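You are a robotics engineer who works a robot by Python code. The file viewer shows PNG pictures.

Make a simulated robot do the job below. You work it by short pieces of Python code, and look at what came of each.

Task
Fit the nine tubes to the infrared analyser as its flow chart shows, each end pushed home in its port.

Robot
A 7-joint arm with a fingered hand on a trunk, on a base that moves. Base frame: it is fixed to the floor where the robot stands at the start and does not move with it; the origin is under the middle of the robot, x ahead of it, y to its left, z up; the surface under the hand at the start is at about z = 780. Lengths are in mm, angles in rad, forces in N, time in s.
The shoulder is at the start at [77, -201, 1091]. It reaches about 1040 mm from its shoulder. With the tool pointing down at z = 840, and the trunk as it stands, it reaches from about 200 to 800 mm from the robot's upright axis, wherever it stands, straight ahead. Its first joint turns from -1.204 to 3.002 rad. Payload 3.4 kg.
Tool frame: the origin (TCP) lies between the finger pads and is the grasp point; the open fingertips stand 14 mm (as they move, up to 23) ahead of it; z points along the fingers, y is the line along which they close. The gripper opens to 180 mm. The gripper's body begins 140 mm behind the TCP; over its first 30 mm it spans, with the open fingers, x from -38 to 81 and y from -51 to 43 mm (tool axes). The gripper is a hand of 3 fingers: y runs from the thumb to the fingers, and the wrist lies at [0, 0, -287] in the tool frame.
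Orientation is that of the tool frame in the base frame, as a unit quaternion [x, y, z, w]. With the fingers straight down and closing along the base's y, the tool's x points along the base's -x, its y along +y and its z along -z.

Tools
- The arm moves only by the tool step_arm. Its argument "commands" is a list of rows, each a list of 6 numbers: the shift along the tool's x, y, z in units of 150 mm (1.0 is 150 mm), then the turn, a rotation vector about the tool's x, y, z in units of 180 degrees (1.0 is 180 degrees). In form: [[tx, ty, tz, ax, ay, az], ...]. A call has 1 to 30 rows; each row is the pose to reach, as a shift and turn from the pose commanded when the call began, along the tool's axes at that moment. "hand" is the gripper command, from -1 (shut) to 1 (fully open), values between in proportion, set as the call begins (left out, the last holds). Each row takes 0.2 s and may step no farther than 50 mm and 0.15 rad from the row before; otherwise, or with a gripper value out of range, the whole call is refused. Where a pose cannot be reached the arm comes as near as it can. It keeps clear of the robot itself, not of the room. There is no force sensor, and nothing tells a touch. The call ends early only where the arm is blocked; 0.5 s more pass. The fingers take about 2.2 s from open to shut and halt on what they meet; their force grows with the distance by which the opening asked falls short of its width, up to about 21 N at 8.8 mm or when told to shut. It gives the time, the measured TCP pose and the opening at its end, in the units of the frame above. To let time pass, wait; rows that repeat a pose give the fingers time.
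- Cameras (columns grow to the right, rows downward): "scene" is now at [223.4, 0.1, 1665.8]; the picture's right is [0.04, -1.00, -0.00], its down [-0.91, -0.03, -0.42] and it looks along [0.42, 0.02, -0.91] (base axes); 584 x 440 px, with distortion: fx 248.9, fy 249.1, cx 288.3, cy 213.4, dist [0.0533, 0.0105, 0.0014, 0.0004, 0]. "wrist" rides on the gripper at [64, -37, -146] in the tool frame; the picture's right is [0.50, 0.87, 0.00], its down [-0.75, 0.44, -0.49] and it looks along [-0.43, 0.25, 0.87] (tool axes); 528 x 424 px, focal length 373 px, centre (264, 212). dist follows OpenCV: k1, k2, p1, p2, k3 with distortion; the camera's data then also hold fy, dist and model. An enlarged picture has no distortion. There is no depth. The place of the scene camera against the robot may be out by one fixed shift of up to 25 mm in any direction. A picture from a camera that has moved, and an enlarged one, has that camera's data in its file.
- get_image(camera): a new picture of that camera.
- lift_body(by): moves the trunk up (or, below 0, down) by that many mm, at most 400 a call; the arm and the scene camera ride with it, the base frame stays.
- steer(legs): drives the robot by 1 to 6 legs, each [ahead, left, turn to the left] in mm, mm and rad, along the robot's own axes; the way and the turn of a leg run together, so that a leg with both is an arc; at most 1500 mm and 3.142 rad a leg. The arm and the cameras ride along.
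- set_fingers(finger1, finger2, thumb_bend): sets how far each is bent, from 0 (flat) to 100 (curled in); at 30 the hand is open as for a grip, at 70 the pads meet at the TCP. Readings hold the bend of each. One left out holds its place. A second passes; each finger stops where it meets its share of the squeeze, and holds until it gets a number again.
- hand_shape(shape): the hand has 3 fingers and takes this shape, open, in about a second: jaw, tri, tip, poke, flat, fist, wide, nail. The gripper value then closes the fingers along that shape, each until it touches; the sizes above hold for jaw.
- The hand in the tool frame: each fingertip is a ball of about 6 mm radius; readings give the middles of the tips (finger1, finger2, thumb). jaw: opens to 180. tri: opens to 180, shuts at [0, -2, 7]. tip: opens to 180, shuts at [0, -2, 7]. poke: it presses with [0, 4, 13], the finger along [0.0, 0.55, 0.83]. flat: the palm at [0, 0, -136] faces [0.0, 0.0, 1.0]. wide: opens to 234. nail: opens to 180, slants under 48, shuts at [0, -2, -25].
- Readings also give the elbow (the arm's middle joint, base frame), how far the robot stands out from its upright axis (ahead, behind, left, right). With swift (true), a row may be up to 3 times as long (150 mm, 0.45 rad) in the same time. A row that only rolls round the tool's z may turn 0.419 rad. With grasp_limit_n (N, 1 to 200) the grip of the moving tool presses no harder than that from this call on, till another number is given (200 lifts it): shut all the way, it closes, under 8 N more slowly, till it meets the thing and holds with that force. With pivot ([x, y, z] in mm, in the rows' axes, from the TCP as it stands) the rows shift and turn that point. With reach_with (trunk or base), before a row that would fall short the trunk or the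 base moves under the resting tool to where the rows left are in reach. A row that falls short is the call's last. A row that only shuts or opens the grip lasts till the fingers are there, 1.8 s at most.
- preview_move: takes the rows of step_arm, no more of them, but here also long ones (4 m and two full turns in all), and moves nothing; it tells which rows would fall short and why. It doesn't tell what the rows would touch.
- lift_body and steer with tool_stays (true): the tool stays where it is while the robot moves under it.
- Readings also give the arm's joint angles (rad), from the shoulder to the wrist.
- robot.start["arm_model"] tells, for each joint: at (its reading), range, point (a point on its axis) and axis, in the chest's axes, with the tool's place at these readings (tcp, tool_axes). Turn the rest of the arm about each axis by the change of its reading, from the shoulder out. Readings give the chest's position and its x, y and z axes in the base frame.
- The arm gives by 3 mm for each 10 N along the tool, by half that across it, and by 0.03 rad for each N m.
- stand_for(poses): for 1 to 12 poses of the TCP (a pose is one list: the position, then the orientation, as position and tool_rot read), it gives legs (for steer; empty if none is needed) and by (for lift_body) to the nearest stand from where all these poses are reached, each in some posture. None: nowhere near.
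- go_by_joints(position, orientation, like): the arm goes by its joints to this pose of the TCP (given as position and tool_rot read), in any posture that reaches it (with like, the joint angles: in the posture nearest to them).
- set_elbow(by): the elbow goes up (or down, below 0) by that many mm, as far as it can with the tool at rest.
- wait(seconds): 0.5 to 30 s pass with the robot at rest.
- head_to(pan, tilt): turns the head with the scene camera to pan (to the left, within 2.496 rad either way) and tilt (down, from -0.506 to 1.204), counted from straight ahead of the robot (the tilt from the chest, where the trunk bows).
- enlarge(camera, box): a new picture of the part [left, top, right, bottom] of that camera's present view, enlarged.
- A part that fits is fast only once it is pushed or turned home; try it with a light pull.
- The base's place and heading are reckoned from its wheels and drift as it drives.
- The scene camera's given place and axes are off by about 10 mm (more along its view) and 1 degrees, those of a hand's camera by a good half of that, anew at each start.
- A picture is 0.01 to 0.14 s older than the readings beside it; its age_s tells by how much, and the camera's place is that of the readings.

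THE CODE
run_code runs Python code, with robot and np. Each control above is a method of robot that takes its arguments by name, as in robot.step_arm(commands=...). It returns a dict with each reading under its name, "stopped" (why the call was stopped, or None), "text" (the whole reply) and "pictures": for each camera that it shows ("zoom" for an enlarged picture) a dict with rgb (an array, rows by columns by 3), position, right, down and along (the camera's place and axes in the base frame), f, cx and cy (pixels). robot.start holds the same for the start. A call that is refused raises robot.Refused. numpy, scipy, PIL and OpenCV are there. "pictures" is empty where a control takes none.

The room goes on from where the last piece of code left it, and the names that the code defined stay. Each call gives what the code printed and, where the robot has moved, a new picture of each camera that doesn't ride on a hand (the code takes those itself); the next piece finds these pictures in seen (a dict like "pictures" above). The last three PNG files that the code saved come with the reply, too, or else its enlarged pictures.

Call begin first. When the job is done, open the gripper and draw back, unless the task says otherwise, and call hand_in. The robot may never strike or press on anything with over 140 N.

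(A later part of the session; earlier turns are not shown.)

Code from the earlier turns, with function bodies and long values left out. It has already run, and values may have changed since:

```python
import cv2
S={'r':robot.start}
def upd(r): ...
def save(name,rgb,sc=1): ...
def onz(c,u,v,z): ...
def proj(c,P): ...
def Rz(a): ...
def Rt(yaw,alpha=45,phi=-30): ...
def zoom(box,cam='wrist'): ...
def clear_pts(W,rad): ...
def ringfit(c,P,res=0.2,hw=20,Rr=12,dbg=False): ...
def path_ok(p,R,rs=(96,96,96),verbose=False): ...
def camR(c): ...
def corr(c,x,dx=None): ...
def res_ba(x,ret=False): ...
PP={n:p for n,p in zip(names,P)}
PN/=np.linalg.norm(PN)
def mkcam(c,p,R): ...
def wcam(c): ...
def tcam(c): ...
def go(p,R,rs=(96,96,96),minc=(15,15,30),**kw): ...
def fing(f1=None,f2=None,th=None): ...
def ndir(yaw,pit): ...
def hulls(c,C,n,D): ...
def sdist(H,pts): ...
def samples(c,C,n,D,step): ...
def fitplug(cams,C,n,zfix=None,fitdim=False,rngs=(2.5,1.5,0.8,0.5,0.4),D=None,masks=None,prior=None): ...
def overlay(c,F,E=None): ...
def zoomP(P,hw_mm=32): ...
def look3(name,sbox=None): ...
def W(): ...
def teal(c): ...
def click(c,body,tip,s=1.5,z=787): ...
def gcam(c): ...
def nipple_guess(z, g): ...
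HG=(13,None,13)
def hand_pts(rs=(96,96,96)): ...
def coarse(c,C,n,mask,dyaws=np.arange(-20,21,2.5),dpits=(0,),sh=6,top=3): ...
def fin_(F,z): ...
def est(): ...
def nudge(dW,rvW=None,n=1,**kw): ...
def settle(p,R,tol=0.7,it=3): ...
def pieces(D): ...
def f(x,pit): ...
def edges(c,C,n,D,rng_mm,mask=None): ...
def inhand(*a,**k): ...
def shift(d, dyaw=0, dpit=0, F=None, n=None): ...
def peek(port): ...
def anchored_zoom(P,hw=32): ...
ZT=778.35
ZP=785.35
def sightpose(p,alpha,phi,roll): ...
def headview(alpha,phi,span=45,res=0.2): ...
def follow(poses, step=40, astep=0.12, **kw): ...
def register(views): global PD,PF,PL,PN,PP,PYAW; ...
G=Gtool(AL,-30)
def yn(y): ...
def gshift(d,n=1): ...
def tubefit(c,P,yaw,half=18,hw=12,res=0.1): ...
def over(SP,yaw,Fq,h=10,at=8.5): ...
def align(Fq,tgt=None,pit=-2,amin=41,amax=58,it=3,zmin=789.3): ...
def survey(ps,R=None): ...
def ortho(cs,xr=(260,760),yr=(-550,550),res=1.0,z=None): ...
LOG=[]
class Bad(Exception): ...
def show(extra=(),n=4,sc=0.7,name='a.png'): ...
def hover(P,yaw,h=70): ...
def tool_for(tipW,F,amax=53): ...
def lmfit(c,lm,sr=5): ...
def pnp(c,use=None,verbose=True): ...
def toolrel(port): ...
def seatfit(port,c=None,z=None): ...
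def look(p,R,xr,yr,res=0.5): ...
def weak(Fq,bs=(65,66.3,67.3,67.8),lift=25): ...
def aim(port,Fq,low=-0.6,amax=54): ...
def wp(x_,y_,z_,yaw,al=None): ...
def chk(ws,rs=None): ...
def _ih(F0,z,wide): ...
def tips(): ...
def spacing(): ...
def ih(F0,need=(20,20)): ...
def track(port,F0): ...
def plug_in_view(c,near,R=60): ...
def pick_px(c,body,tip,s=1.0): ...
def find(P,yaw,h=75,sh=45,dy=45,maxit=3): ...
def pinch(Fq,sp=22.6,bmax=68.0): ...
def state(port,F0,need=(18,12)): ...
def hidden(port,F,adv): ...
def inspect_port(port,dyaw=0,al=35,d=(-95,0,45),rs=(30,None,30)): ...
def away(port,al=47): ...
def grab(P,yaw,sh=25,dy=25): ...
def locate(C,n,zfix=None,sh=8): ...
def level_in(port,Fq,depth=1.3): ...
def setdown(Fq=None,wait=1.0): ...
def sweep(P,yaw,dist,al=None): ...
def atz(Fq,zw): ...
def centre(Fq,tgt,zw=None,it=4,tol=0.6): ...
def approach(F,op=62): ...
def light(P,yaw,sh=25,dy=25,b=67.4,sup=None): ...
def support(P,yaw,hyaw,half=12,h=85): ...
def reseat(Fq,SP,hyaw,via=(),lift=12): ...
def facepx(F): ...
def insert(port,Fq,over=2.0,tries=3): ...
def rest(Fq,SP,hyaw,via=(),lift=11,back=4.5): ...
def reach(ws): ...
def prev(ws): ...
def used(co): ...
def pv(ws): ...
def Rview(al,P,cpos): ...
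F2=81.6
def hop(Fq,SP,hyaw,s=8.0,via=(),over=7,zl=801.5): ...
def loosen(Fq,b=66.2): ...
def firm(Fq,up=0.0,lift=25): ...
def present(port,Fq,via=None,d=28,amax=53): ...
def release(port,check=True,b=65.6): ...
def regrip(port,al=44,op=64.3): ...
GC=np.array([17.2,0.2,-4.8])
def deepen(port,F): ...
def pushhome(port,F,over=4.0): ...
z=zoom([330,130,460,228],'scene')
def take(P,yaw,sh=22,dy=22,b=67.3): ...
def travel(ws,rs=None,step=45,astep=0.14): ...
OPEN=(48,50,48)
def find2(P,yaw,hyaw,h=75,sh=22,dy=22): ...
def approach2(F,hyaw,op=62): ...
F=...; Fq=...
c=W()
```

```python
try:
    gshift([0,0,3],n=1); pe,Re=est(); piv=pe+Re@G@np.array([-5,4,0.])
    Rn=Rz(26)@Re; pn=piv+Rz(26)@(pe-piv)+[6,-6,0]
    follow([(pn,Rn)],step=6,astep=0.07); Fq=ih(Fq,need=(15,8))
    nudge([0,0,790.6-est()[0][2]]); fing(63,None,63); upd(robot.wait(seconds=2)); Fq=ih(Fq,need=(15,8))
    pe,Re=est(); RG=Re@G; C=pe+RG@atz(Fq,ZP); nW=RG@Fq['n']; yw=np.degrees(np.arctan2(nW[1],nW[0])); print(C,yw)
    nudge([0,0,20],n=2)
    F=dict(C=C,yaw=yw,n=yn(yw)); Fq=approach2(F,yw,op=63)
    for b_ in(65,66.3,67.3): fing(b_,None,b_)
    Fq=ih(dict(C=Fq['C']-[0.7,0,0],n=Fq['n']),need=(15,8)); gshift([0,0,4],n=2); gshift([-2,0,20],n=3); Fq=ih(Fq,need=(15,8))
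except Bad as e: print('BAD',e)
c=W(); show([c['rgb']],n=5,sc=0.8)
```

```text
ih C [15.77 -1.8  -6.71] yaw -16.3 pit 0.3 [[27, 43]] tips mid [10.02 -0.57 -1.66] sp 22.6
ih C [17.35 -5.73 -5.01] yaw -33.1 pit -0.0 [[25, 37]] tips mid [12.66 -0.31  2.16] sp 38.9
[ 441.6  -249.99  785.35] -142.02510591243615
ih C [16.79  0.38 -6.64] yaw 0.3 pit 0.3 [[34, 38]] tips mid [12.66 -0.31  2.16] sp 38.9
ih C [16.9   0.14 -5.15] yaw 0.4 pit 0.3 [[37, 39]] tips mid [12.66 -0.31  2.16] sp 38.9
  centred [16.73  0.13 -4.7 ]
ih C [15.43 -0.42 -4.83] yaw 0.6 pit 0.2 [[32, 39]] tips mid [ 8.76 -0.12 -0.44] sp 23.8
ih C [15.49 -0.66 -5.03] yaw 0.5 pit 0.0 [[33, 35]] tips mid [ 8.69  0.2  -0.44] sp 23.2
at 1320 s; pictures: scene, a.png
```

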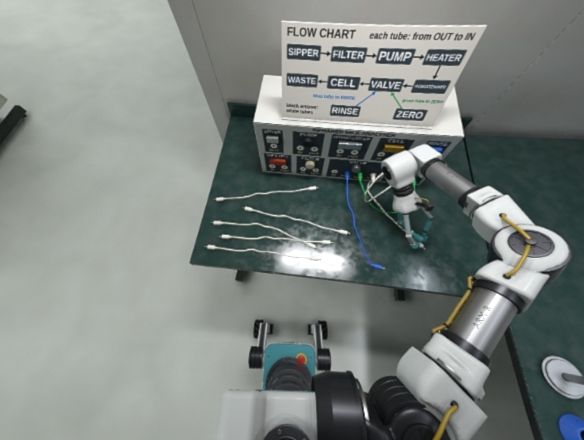

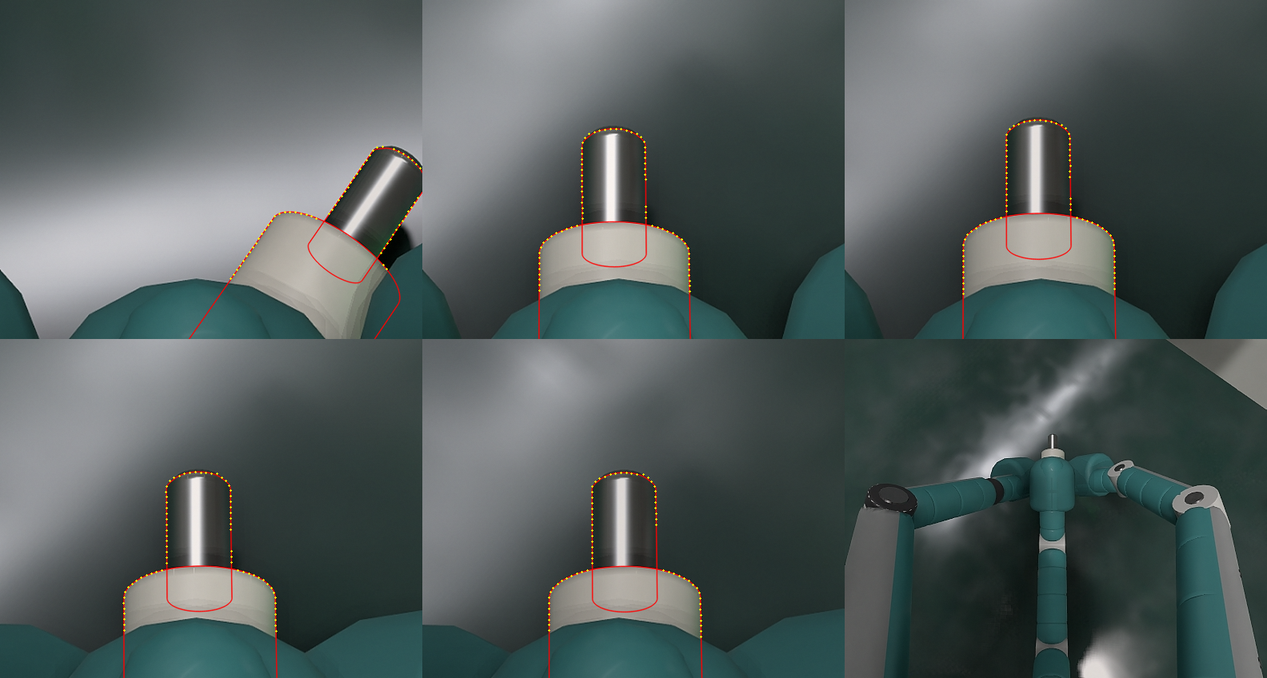

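```python
try:
    travel([wp(455,-238,835,-115),wp(470,-220,890,-80),wp(510,-180,935,-45),wp(570,-130,962,-15)],step=14,astep=0.11); Fq=ih(Fq,need=(15,8))
    Fq=present('cin',Fq,amax=53,d=20)
except Bad as e: print('BAD',e)
z=zoom([330,130,460,228],'scene'); c=W(); show([c['rgb'],z['rgb']],n=1,sc=0.9)
```

```text
chk [51.12 32.92 40.99 -0.    0.08]
every row is in reach
fingertips at the last pose, as now bent (base frame): [[575.0, -143.0, 962.0], [575.0, -132.0, 990.0], [581.0, -121.0, 962.0]]
ih C [ 27.09  -7.05 -17.81] yaw -13.5 pit 20.5 [[11, 17]] tips mid [ 9.99  0.58 -0.74] sp 21.6
BAD poor fit
at 1328 s; pictures: scene, a.png
```

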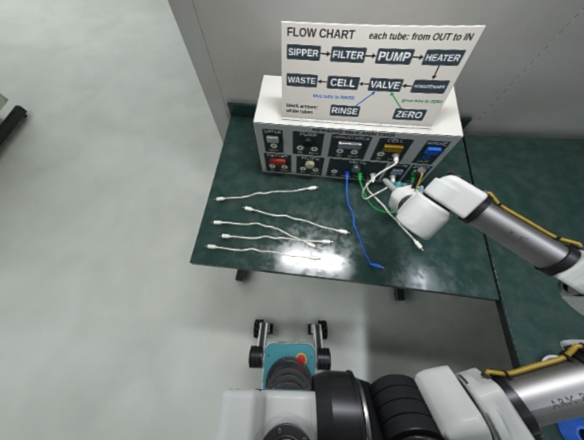

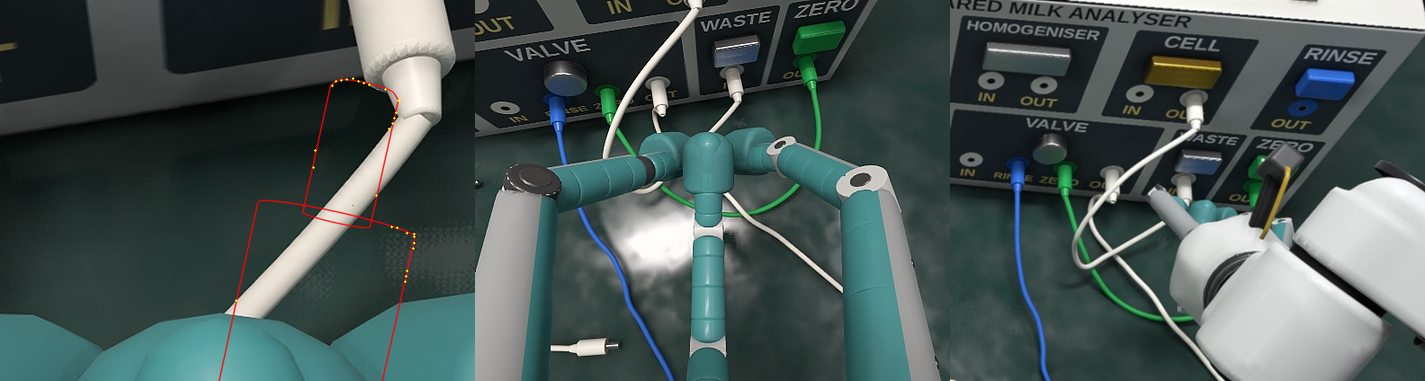

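```python
fing(52,None,52); nudge([-40,0,50],n=3); fing(48,50,48); LOG.clear()
go([500,-170,1020],Rt(0,60),OPEN); c=W(); o=ortho([c],(330,730),(-380,40),0.6)
z=zoomP(PP['vout']-50*PN-[0,0,15],70)
save('a.png',np.hstack([o,cv2.resize(z['rgb'],(830,o.shape[0]))]))
```

```text
at 1336 s; pictures: scene, a.png
```

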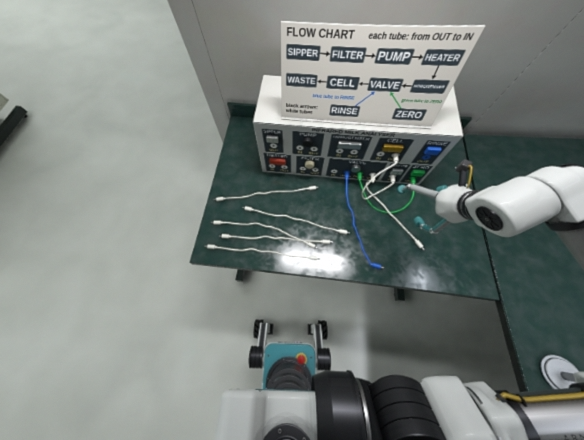

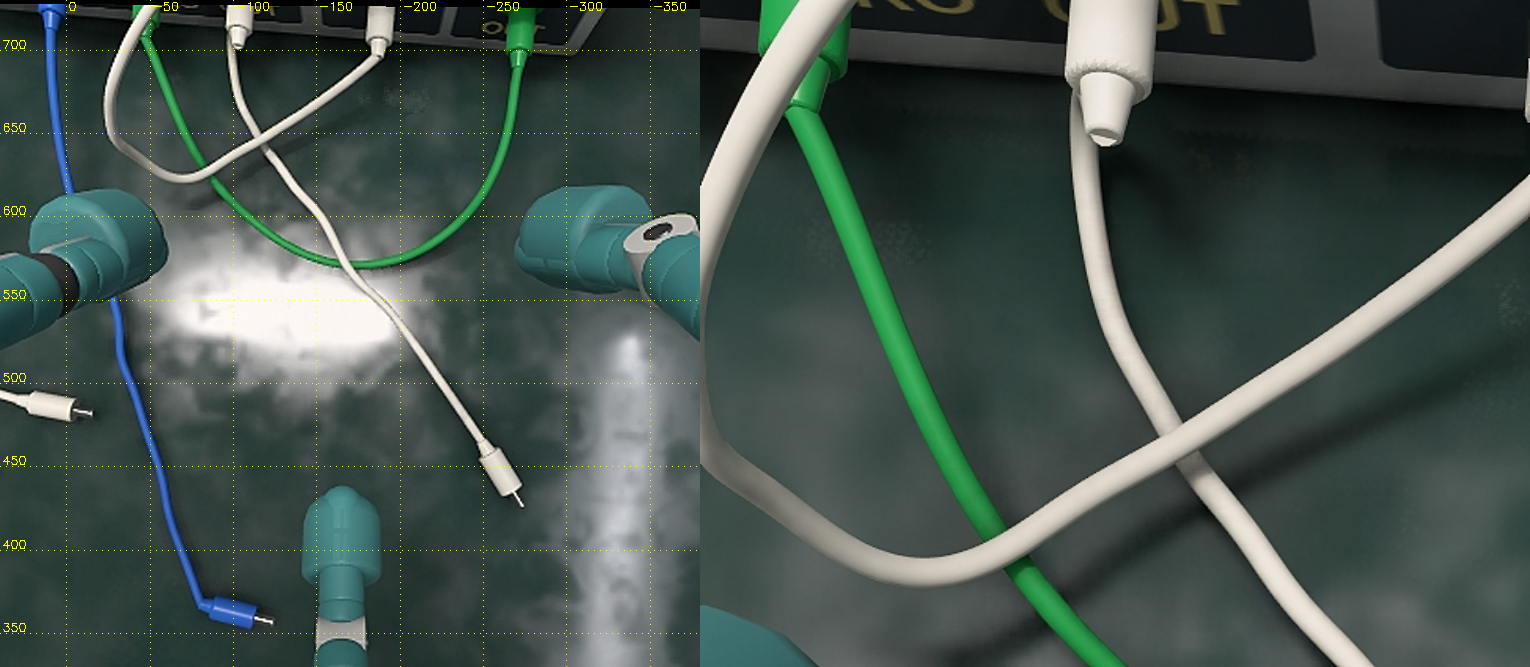

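```python
try:
    travel([wp(480,-220,990,-60,50),wp(460,-240,930,-115,47),hover([448,-262],-130,85)],OPEN)
    F=find2([448,-262],-147,-130); Fq=approach2(F,-133)
    for b_ in(65,66.3,67.3): fing(b_,None,b_)
    Fq=ih(dict(C=Fq['C']-[0.7,0,0],n=Fq['n']),need=(15,8)); gshift([0,0,2.5])
    for i in range(2):
        nudge(27*yn(-158),n=5); Fq=ih(Fq,need=(15,8))
except Bad as e: print('BAD',e)
z=zoom([340,150,440,225],'scene'); c=W(); show([c['rgb'],z['rgb']],n=4,sc=0.8)
```

```text
chk [57.26 44.78 47.2  -0.    0.02]
every row is in reach
fingertips at the last pose, as now bent (base frame): [[409.0, -234.0, 883.0], [483.0, -222.0, 830.0], [483.0, -297.0, 883.0]]
plug [ 449.09 -259.06  784.73] yaw -148.3 pit -0.6 [[124, 33]]
ih C [18.4  -1.58 -6.61] yaw -15.2 pit 0.3 [[41, 42]] tips mid [13.59 -0.37  3.23] sp 42.0
  centred [17.88 -1.59 -5.26]
ih C [18.64 -1.23 -7.25] yaw -9.1 pit 0.1 [[35, 42]] tips mid [10.61  0.63 -1.11] sp 21.7
ih C [17.6  -0.39 -8.98] yaw -10.9 pit 0.0 [[31, 43]] tips mid [10.58  1.01 -2.03] sp 23.5
ih C [17.14 -0.35 -8.64] yaw -11.2 pit -1.9 [[29, 42]] tips mid [10.58  1.01 -2.03] sp 23.5
at 1352 s; pictures: scene, a.png
```

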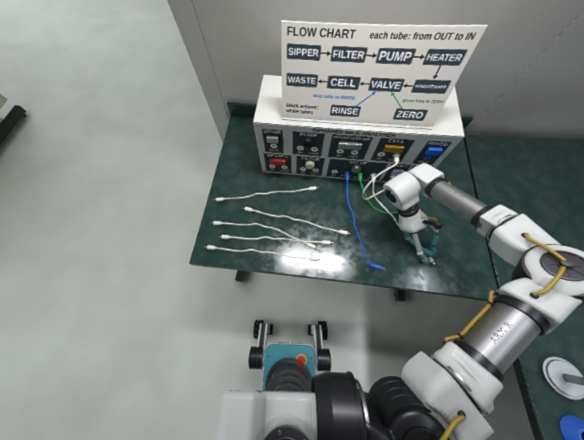

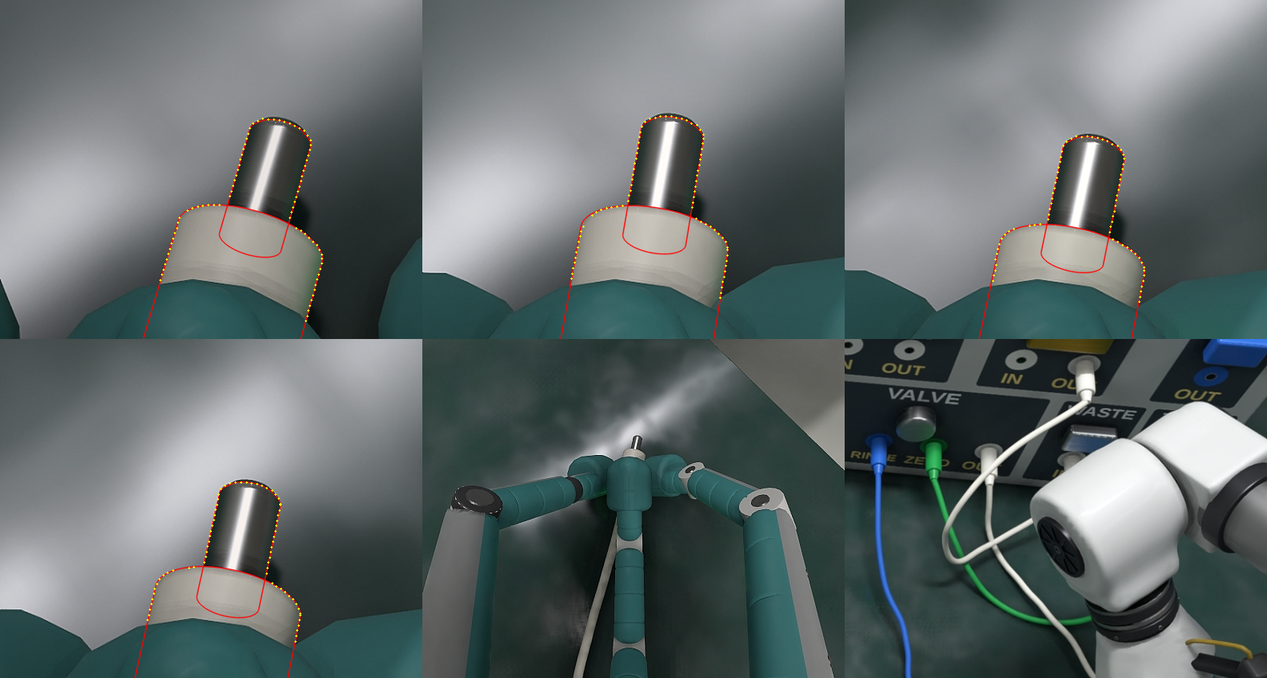

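```python
try:
    print(est()[0]); nudge(16*yn(-158)+[0,0,1],n=4)
    nudge([0,0,790.8-est()[0][2]]); fing(62,None,62); upd(robot.wait(seconds=2)); nudge([0,0,40],n=3); fing(52,None,52); nudge([0,0,35],n=2); fing(48,50,48); upd(robot.wait(seconds=2))
    pe,Re=est(); Fq=take((pe+Re@G@np.array([17,0,0]))[:2],-146,b=67.3)
except Bad as e: print('BAD',e)
z=zoom([340,150,440,225],'scene'); c=W(); show([c['rgb'],z['rgb']],n=4,sc=0.8)
```

```text
[ 413.17 -267.35  794.18]
re-aim [ 403.8  -278.42  785.35] -153.0
plug [ 403.53 -278.4   785.27] yaw -151.2 pit -0.6 [[125, 41]]
ih C [18.55  0.1  -6.64] yaw -0.0 pit -0.1 [[44, 24]] tips mid [13.8  -0.01  3.57] sp 42.7
ih C [18.04  0.69 -5.62] yaw -0.1 pit -0.2 [[43, 24]] tips mid [13.8  -0.01  3.57] sp 42.7
  centred [17.78  0.68 -4.95]
  tcp [ 419.27 -269.4   790.29]
ih C [16.55 -0.19 -5.6 ] yaw 0.7 pit 0.0 [[37, 23]] tips mid [ 8.77  0.14 -0.23] sp 24.4
ih C [16.28 -0.32 -5.87] yaw -0.0 pit -1.7 [[35, 22]] tips mid [ 8.17 -0.21 -0.31] sp 23.6
ih C [16.35 -0.3  -5.79] yaw -0.0 pit -0.7 [[36, 22]] tips mid [ 8.17 -0.21 -0.31] sp 23.6
at 1376 s; pictures: scene, a.png
```

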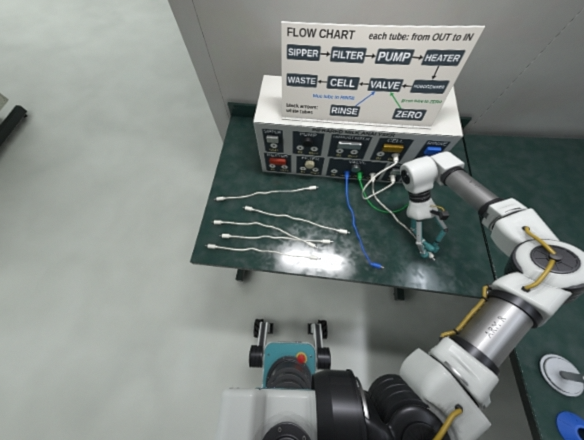

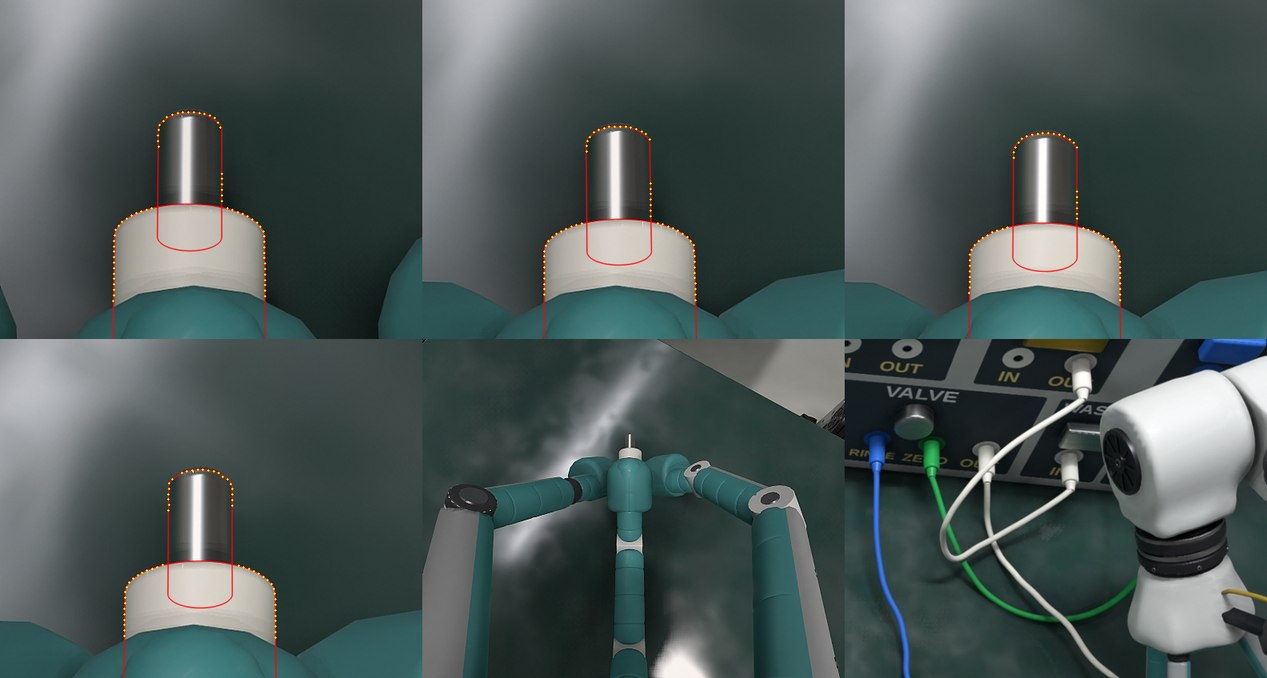

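```python
try:
    upd(robot.wait(seconds=2)); Fq=ih(Fq,need=(15,8)); print(tips().ravel())
    for w_ in [wp(428,-272,815,-135),wp(440,-274,820,-115),wp(455,-270,830,-95)]:
        follow([w_],step=10,astep=0.08); Fq=ih(Fq,need=(15,8)); print(tips().ravel())
except Bad as e: print('BAD',e)
z=zoom([340,150,470,270],'scene'); c=W(); show([c['rgb'],z['rgb']],n=4,sc=0.8)
```

```text
ih C [16.33 -0.31 -5.79] yaw -0.0 pit -0.9 [[36, 26]] tips mid [ 8.17 -0.21 -0.31] sp 23.6
[  8.   -12.01   0.22   8.34  11.59  -0.83]
ih C [16.37 -0.32 -5.93] yaw -0.5 pit -0.4 [[35, 42]] tips mid [ 8.17 -0.21 -0.31] sp 23.6
[  8.   -12.01   0.22   8.34  11.59  -0.83]
ih C [16.25 -0.46 -5.77] yaw -1.8 pit -0.1 [[36, 42]] tips mid [ 8.17 -0.21 -0.31] sp 23.6
[  8.   -12.01   0.22   8.34  11.59  -0.83]
ih C [16.25 -0.6  -5.78] yaw -2.9 pit 1.2 [[35, 42]] tips mid [ 8.17 -0.21 -0.31] sp 23.6
[  8.   -12.01   0.22   8.34  11.59  -0.83]
at 1383 s; pictures: scene, a.png
```

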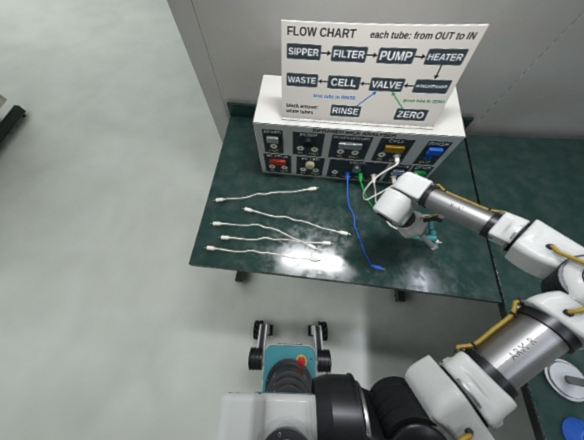

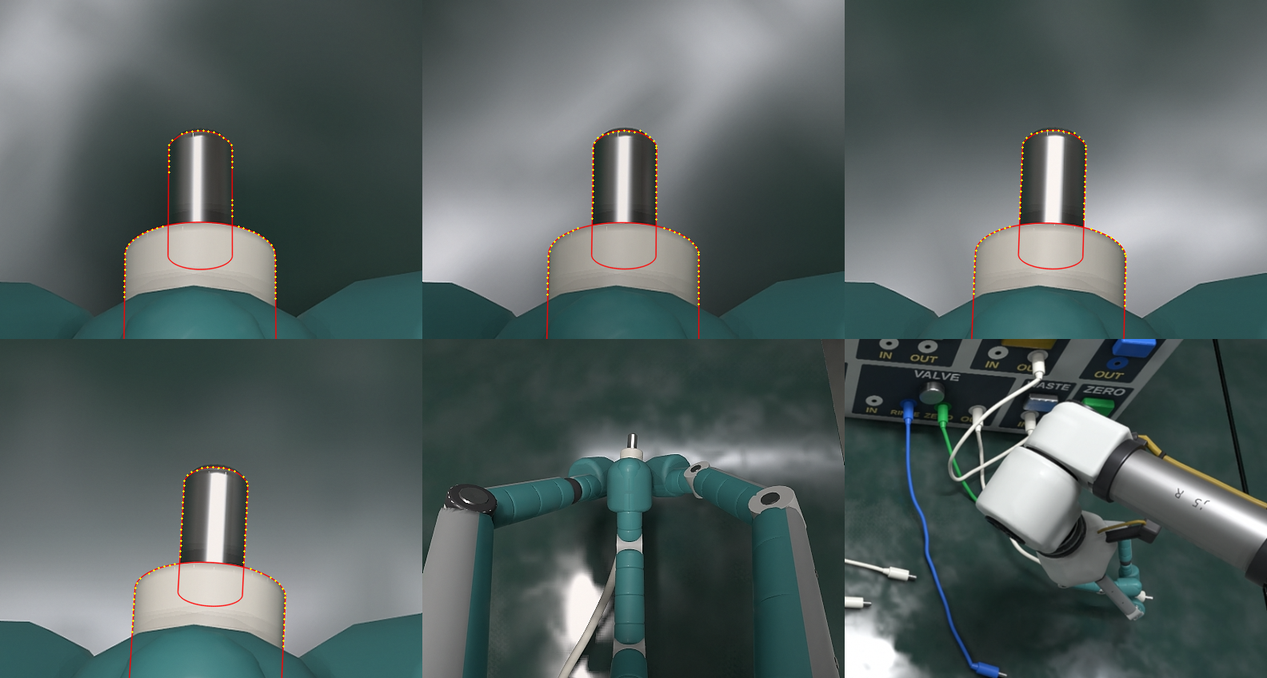

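```python
try:
    for w_ in [wp(478,-262,860,-72),wp(505,-235,895,-50),wp(540,-190,930,-28),wp(575,-135,958,-10)]:
        follow([w_],step=10,astep=0.08); Fq=ih(Fq,need=(15,8))
except Bad as e: print('BAD',e)
z=zoom([330,130,460,228],'scene'); c=W(); show([c['rgb'],z['rgb']],n=4,sc=0.8)
```

```text
ih C [16.32 -0.77 -5.49] yaw -4.5 pit 4.1 [[35, 45]] tips mid [ 8.17 -0.21 -0.31] sp 23.6
ih C [16.33 -0.97 -4.5 ] yaw -6.1 pit 9.9 [[39, 33]] tips mid [ 8.27  0.28 -0.5 ] sp 22.6
ih C [16.64 -1.14 -3.77] yaw -8.3 pit 20.6 [[42, 50]] tips mid [ 8.27  0.28 -0.5 ] sp 22.6
ih C [ 9.76 -7.23  6.32] yaw -21.4 pit -3.2 [[3, 14]] tips mid [ 9.51  0.69 -0.22] sp 21.8
BAD poor fit
at 1390 s; pictures: scene, a.png
```

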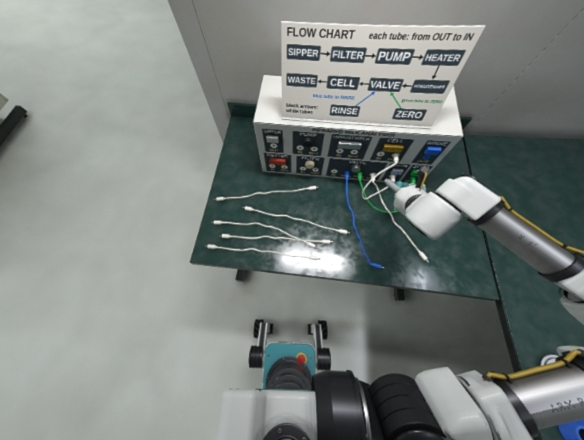

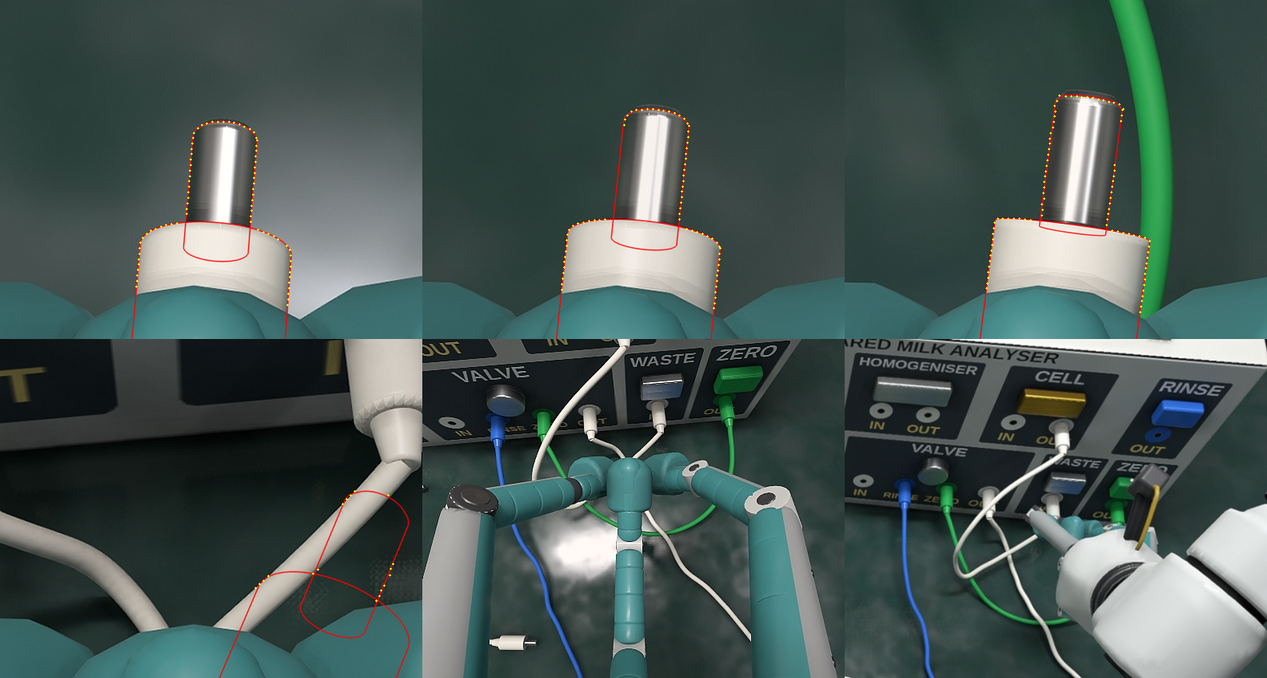

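```python
fing(52,None,52); nudge([-40,0,50],n=3); fing(48,50,48); LOG.clear()
go([470,-170,1020],Rt(0,60),OPEN); c=W(); o=ortho([c],(310,700),(-380,60),0.6); save('a.png',o)
SP,SY=tubefit(c,[420,-61],-168,half=14)
ws=[wp(460,-240,930,-115,47),hover([405,-285],-150,85),wp(418,-277,795,-150),wp(392,-230,797,-165),wp(388,-160,797,-182),wp(405,-90,801,-200),wp(426,-64,799,-210),wp(426,-64,830,-210),wp(410,-130,880,-170),wp(440,-200,910,-110)]
try: r=pv(chk(ws))
except Bad as e: print(e); r=pv(ws)
```

```text
tube [419.93 -60.65 780.85] yaw -164.9 dia 4.4 inl 0.97
chk [29.66  7.96 19.5  -0.    0.02]
would fall short: row 5, 6, 7, 8, 9 (row 5: joint 6, 7 at its end (1 is at the shoulder); short by 9.0 mm and 0.942 rad; another posture of the arm reaches the last pose; with reach_with the robot looks for a place from which the rows are in reach)
fingertips at the last pose, as now bent (base frame): [[386.0, -207.0, 923.0], [451.0, -170.0, 870.0], [476.0, -239.0, 924.0]]
at 1395 s; pictures: scene, a.png
```

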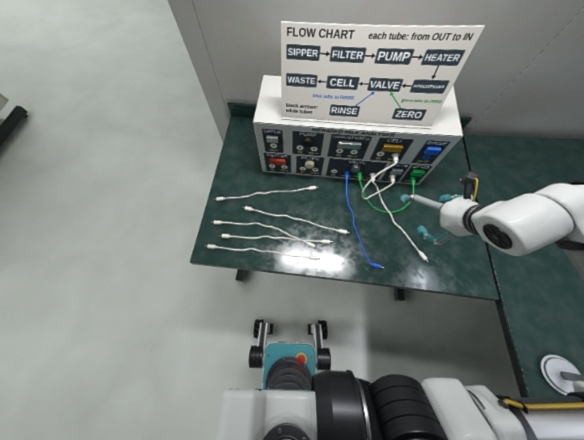

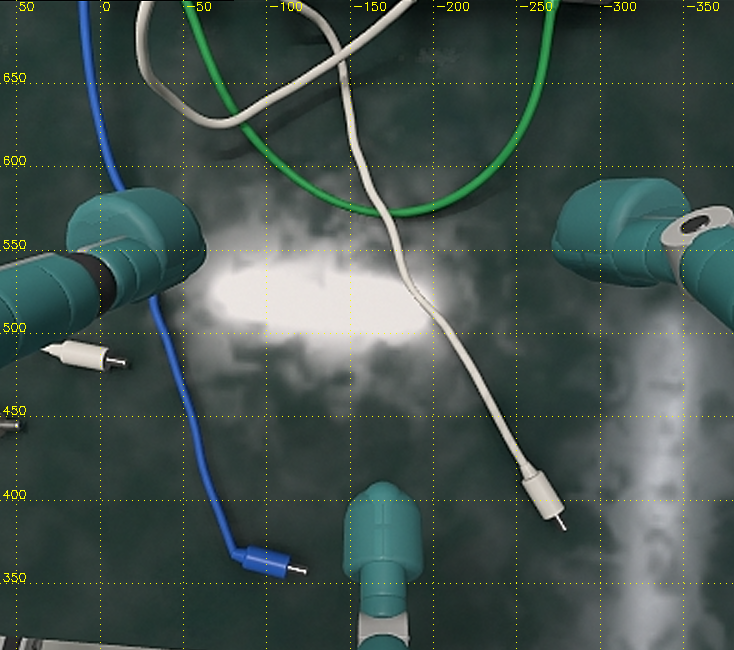

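```python
try:
    travel([wp(480,-60,990,-50,50),hover([486,6],-100,85)],OPEN)
    Fq=take([486,6],-100)
    travel([wp(455,-60,812,-110),wp(405,-170,812,-112),wp(368,-260,812,-108),wp(355,-325,800,-103)],step=10,astep=0.06); Fq=ih(Fq,need=(15,8))
except Bad as e: print('BAD',e)
z=zoom([300,170,480,305],'scene'); c=W(); show([c['rgb'],z['rgb']],n=1,sc=0.9)
```

```text
chk [144.82  44.78 134.8   -0.     0.17]
every row is in reach
fingertips at the last pose, as now bent (base frame): [[438.0, 11.0, 883.0], [496.0, 59.0, 830.0], [533.0, -5.0, 884.0]]
plug [487.16   7.34 784.34] yaw -100.8 pit -0.4 [[125, 28]]
ih C [18.12  0.33 -6.73] yaw -0.2 pit -0.1 [[39, 36]] tips mid [14.51  0.27  2.53] sp 42.9
ih C [17.07  0.94 -5.64] yaw -0.2 pit -0.1 [[38, 34]] tips mid [14.51  0.27  2.53] sp 42.9
ih C [17.29  0.35 -5.27] yaw -0.2 pit -0.1 [[39, 35]] tips mid [14.51  0.27  2.53] sp 42.9
  centred [17.08  0.34 -4.72]
  tcp [491.1   24.82 790.05]
ih C [16.6  -0.35 -5.37] yaw -1.7 pit -0.2 [[35, 38]] tips mid [ 8.6  -0.34 -0.45] sp 24.0
ih C [16.16 -0.65 -5.51] yaw -2.2 pit 0.4 [[35, 34]] tips mid [ 8.6  -0.34 -0.45] sp 24.0
ih C [16.22 -0.65 -5.06] yaw -2.2 pit 3.6 [[34, 44]] tips mid [ 8.6  -0.34 -0.45] sp 24.0
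chk [136.68  12.96 126.6   -0.     0.06]
every row is in reach
fingertips at the last pose, as now bent (base frame): [[340.0, -330.0, 798.0], [352.0, -329.0, 827.0], [362.0, -336.0, 799.0]]
ih C [16.6  -0.62 -6.26] yaw -2.1 pit 3.2 [[33, 39]] tips mid [ 8.6  -0.34 -0.45] sp 24.0
at 1420 s; pictures: scene, a.png
```

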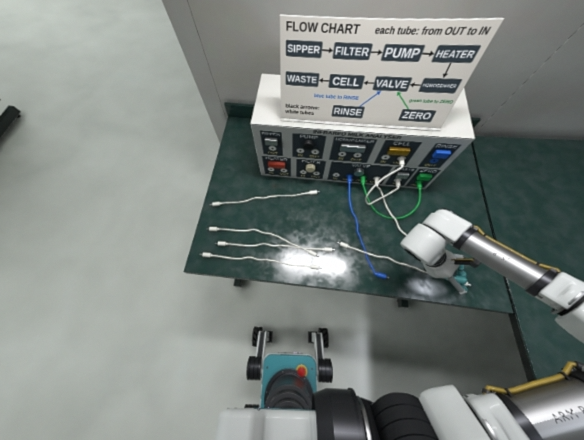

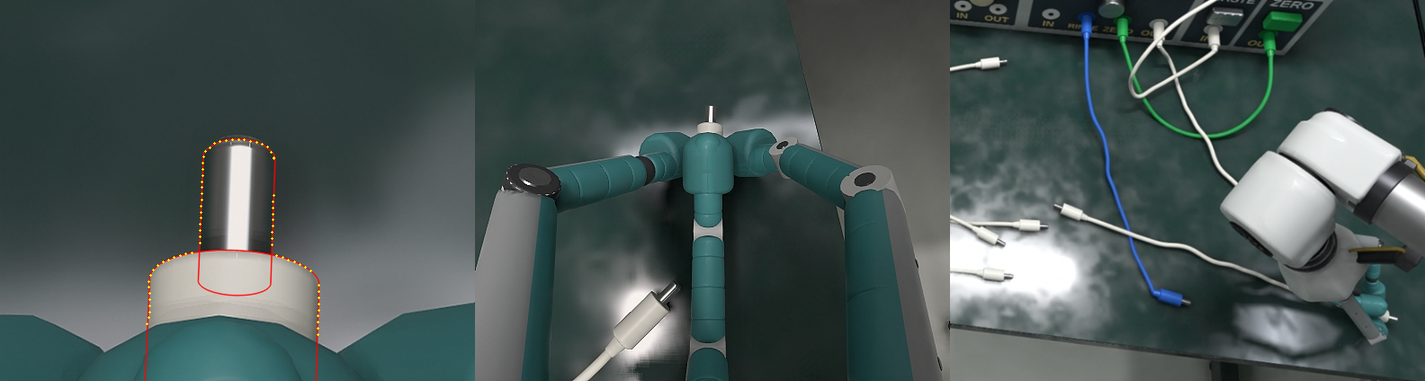

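```python
try:
    for b_ in(67.3,67.6,67.9):
        fing(b_,None,b_); Fq=ih(Fq,need=(15,8)); print(tips().ravel(),S['r']['bend'])
    upd(robot.wait(seconds=4)); Fq=ih(Fq,need=(15,8))
except Bad as e: print('BAD',e)
show([],n=4,sc=0.8)
```

```text
ih C [16.58 -0.61 -6.16] yaw -2.1 pit 3.3 [[33, 39]] tips mid [ 8.6  -0.34 -0.45] sp 24.0
[  8.33 -12.35  -0.43   8.88  11.68  -0.47] [67.0, 81.0, 67.0]
ih C [ 18.5    2.11 -16.43] yaw -2.0 pit 0.3 [[22, 43]] tips mid [10.14  0.16 -1.01] sp 21.3
[  9.97 -10.47  -1.1   10.31  10.79  -0.91] [67.0, 81.0, 68.0]
ih C [ 18.6    2.22 -16.58] yaw -2.0 pit 0.4 [[23, 43]] tips mid [10.14  0.16 -1.01] sp 21.3
[  9.97 -10.47  -1.1   10.31  10.79  -0.91] [67.0, 81.0, 68.0]
ih C [ 18.53   2.2  -16.43] yaw -2.0 pit 0.3 [[24, 43]] tips mid [10.14  0.16 -1.01] sp 21.3
at 1427 s; pictures: scene, a.png
```

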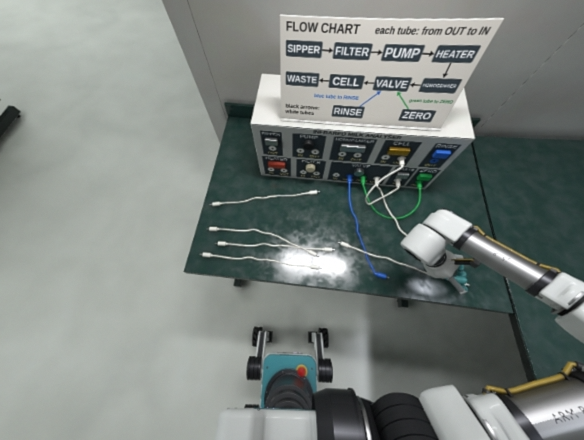

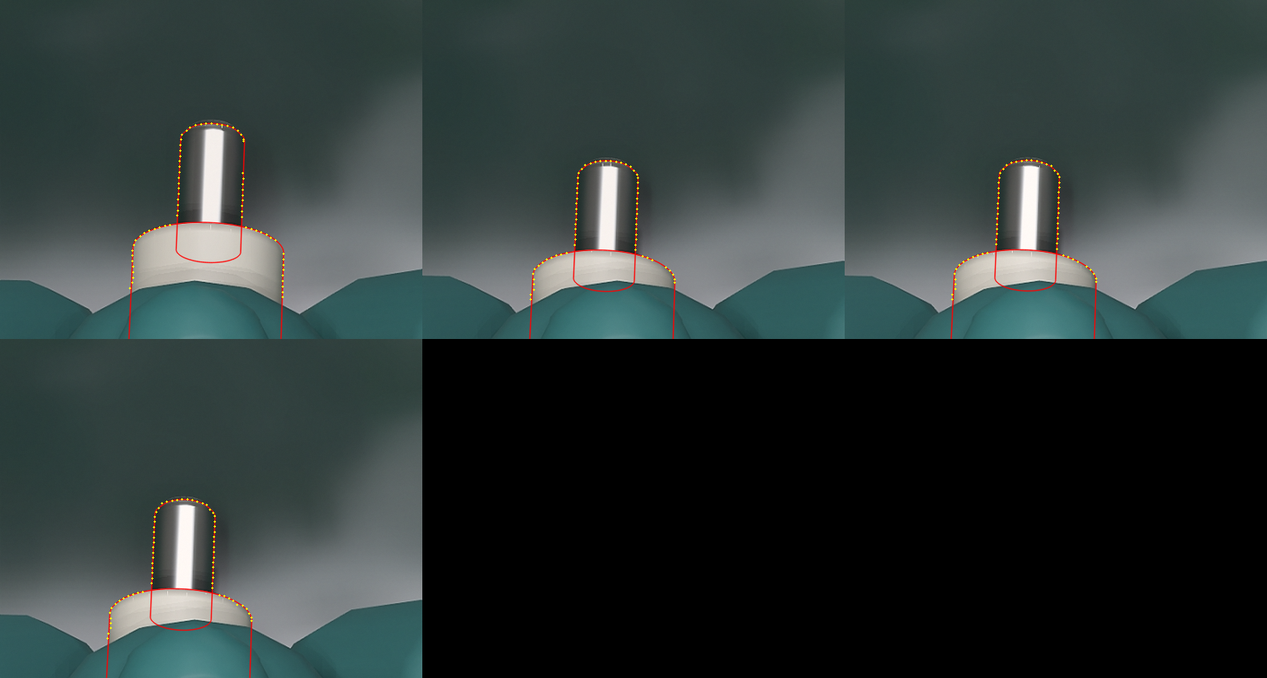

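```python
nudge([0,0,35],n=3); fing(52,None,52); nudge([0,0,45],n=2); fing(48,50,48); LOG.clear()
go(*hover([395,-265],-125,130),OPEN); upd(robot.wait(seconds=1)); c=W(); o=ortho([c],(310,500),(-390,-150),0.4); save('a.png',np.hstack([cv2.resize(c['rgb'],(592,o.shape[0])),o]))
```

```text
at 1434 s; pictures: scene, a.png
```

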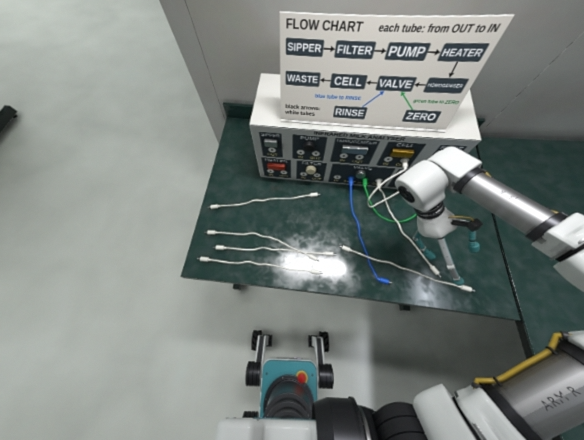

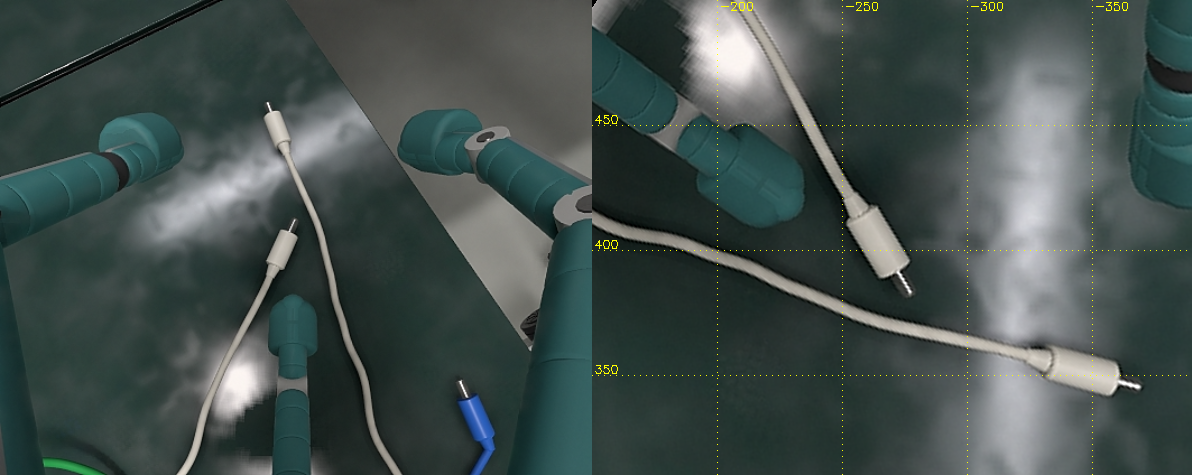

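```python
def loosen(Fq,b=66.2,cx=17.8):
    p=Fq['tp']; nudge(p+[0,0,795.3]-est()[0])
    fing(b,None,b); Fq=ih(dict(C=Fq['C']+[0,0,1],n=Fq['n']),need=(15,8))
    for i in range(3):
        pe=est()[0]; C=atz(Fq,ZT+11.5); d=np.array([np.clip(C[0]-cx,-2,2),np.clip((C[1]-Fq['n'][1]*7-0.1)*0.6,-1.5,1.5),790.8-pe[2]])
        if np.abs(d/[2,2,1]).max()<0.6: break
        gshift(d); Fq=ih(dict(C=Fq['C']-d,n=Fq['n']),need=(15,8))
    print('  tcp z',est()[0][2],'plug at rest height',atz(Fq,ZT+11.5)); return Fq
def take(P,yaw,sh=22,dy=22,b=67.3,lift=20,op=62):
    F=find(P,yaw,sh=sh,dy=dy); Fq=approach(F,op); print('  tcp',est()[0])
    for b_ in(65.5,b): fing(b_,None,b_)
    Fq=ih(dict(C=Fq['C']-[0.7,0,0],n=Fq['n']),need=(15,8))
    nudge([0,0,lift],n=int(np.ceil(lift/4))); return ih(Fq,need=(15,8))
try:
    SP,SY=tubefit(c,[381,-236],-112,half=12)
    Fq=take([403,-265],-152,lift=11,op=63)
    Fq=hop(Fq,SP,-157,s=8,over=5); Fq=loosen(Fq)
except Bad as e: print('BAD',e)
c=W(); show([c['rgb']],n=5,sc=0.8)
```

```text
tube [ 382.23 -236.5   780.85] yaw -112.0 dia 4.7 inl 1.00
plug [ 404.92 -264.37  784.62] yaw -148.5 pit -0.0 [[125, 39]]
ih C [18.42  0.67 -6.75] yaw -0.1 pit 0.5 [[42, 40]] tips mid [12.82  0.22  2.86] sp 38.2
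ih C [18.21  0.83 -6.06] yaw -0.1 pit 0.6 [[42, 41]] tips mid [12.82  0.22  2.86] sp 38.2
ih C [17.02  0.47 -5.44] yaw -0.1 pit 0.6 [[39, 40]] tips mid [12.82  0.22  2.86] sp 38.2
  centred [16.82  0.46 -4.93]
  tcp [ 418.13 -255.    790.34]
ih C [15.31 -0.16 -5.35] yaw -1.3 pit 0.3 [[33, 41]] tips mid [ 9.14  0.1  -0.23] sp 22.4
ih C [15.15 -0.03 -5.26] yaw -1.1 pit 0.7 [[32, 38]] tips mid [ 9.14  0.1  -0.23] sp 22.4
chk [58.4  12.46 48.23 -0.    0.02]
every row is in reach
fingertips at the last pose, as now bent (base frame): [[377.0, -227.0, 798.0], [385.0, -236.0, 826.0], [386.0, -248.0, 799.0]]
ih C [14.91 -0.01 -5.11] yaw -1.2 pit -0.9 [[31, 22]] tips mid [ 9.14  0.1  -0.23] sp 22.4
ih C [15.87  1.41 -3.38] yaw -32.2 pit 6.7 [[4, 0]] tips mid [10.76 -0.19  0.67] sp 28.5
BAD poor fit
at 1449 s; pictures: scene, a.png
```

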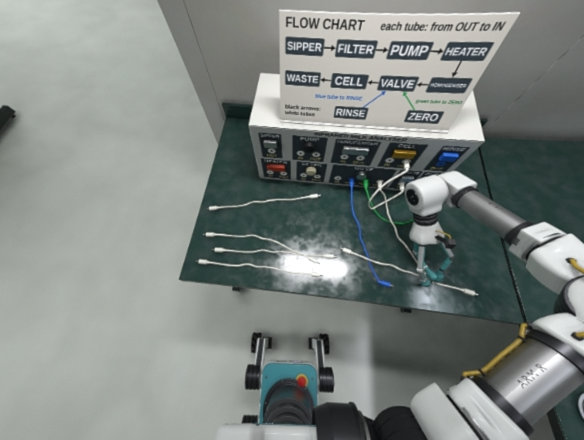

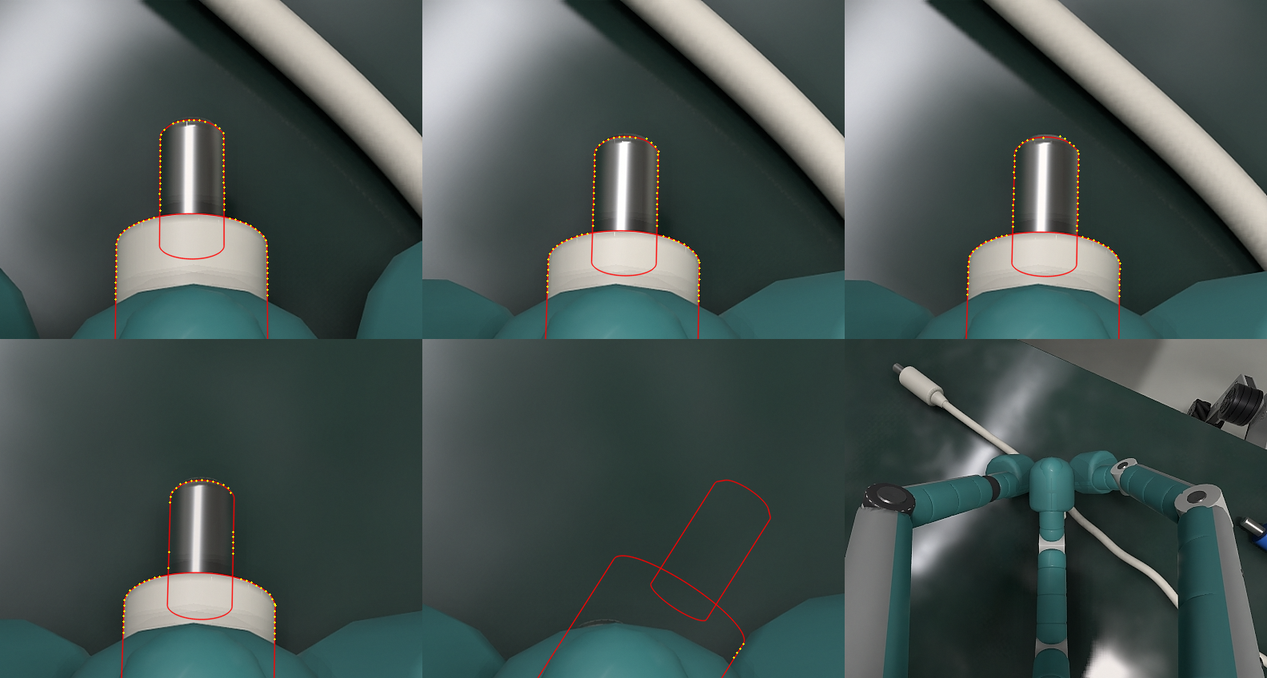

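```python
fing(62,None,62); nudge([0,0,35],n=4); fing(52,None,52); nudge([0,0,30],n=2); fing(48,50,48); LOG.clear()
go(*hover([395,-230],-135,110),OPEN); upd(robot.wait(seconds=1)); c=W(); o=ortho([c],(330,520),(-330,-110),0.4); z=zoomP(np.array([390,-232,786.]),36)
save('a.png',np.hstack([cv2.resize(z['rgb'],(592,o.shape[0])),o]))
```

```text
at 1457 s; pictures: scene, a.png
```

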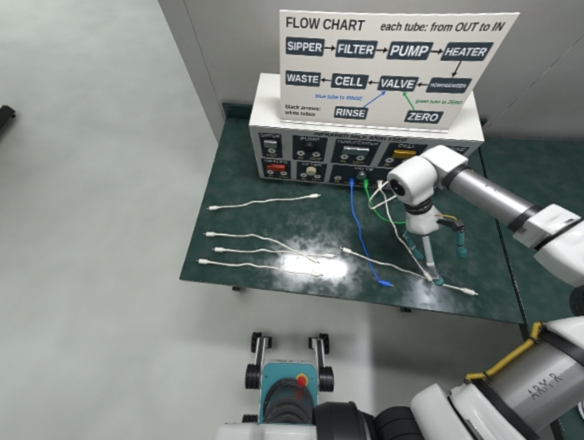

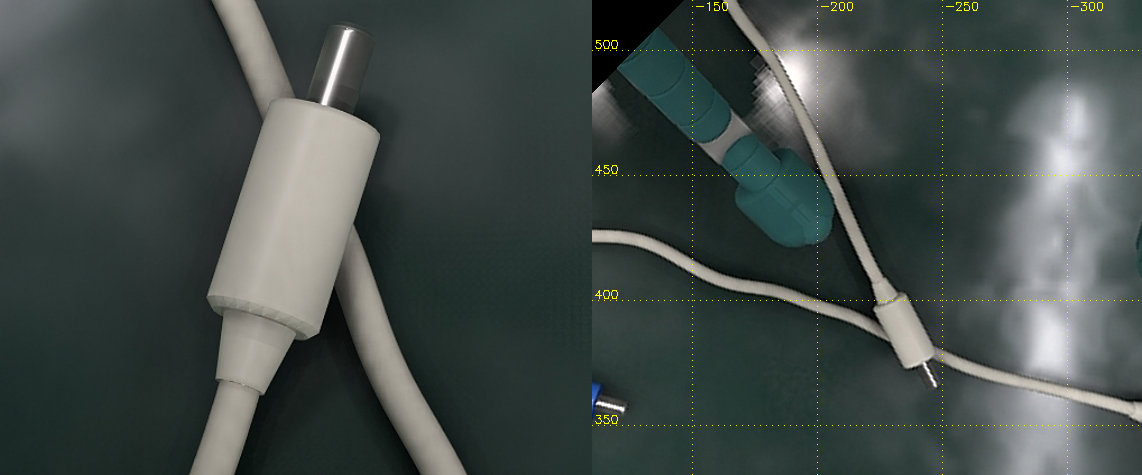

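```python
try:
    go(*hover([388,-234],-150,75),OPEN); F=locate([388,-234,788.3],ndir(np.radians(-152),np.radians(12)),sh=5); LOG.append(F['im']); print(F['C'])
    GC0=GC.copy(); GC=np.array([17.0,0.2,F['C'][2]-790.5])
    try: Fq=approach(F,62.5)
    finally: GC=GC0
    print(est()[0]); fing(65.3,None,65.3); Fq=ih(Fq,need=(15,8))
except Bad as e: print('BAD',e)
c=W(); show([c['rgb']],n=5,sc=0.8)
```

```text
plug [ 390.68 -232.35  788.65] yaw -152.4 pit 2.8 [[119, 39]]
[ 390.68 -232.35  788.65]
ih C [18.04  0.59 -3.6 ] yaw 0.1 pit 3.5 [[43, 41]] tips mid [13.59  0.03  3.24] sp 41.2
ih C [17.16  1.1  -1.05] yaw 0.1 pit 3.5 [[41, 40]] tips mid [13.59  0.03  3.24] sp 41.2
ih C [16.97  0.42 -1.67] yaw 0.1 pit 3.5 [[41, 42]] tips mid [13.59  0.03  3.24] sp 41.2
ih C [16.57 -0.47 -1.6 ] yaw 0.0 pit 3.6 [[38, 44]] tips mid [13.59  0.03  3.24] sp 41.2
  centred [16.86 -0.46 -2.37]
[ 405.9  -225.28  791.  ]
ih C [16.53 -0.64 -1.12] yaw 0.1 pit 3.7 [[39, 43]] tips mid [11.16 -0.32  0.29] sp 31.0
at 1465 s; pictures: scene, a.png
```

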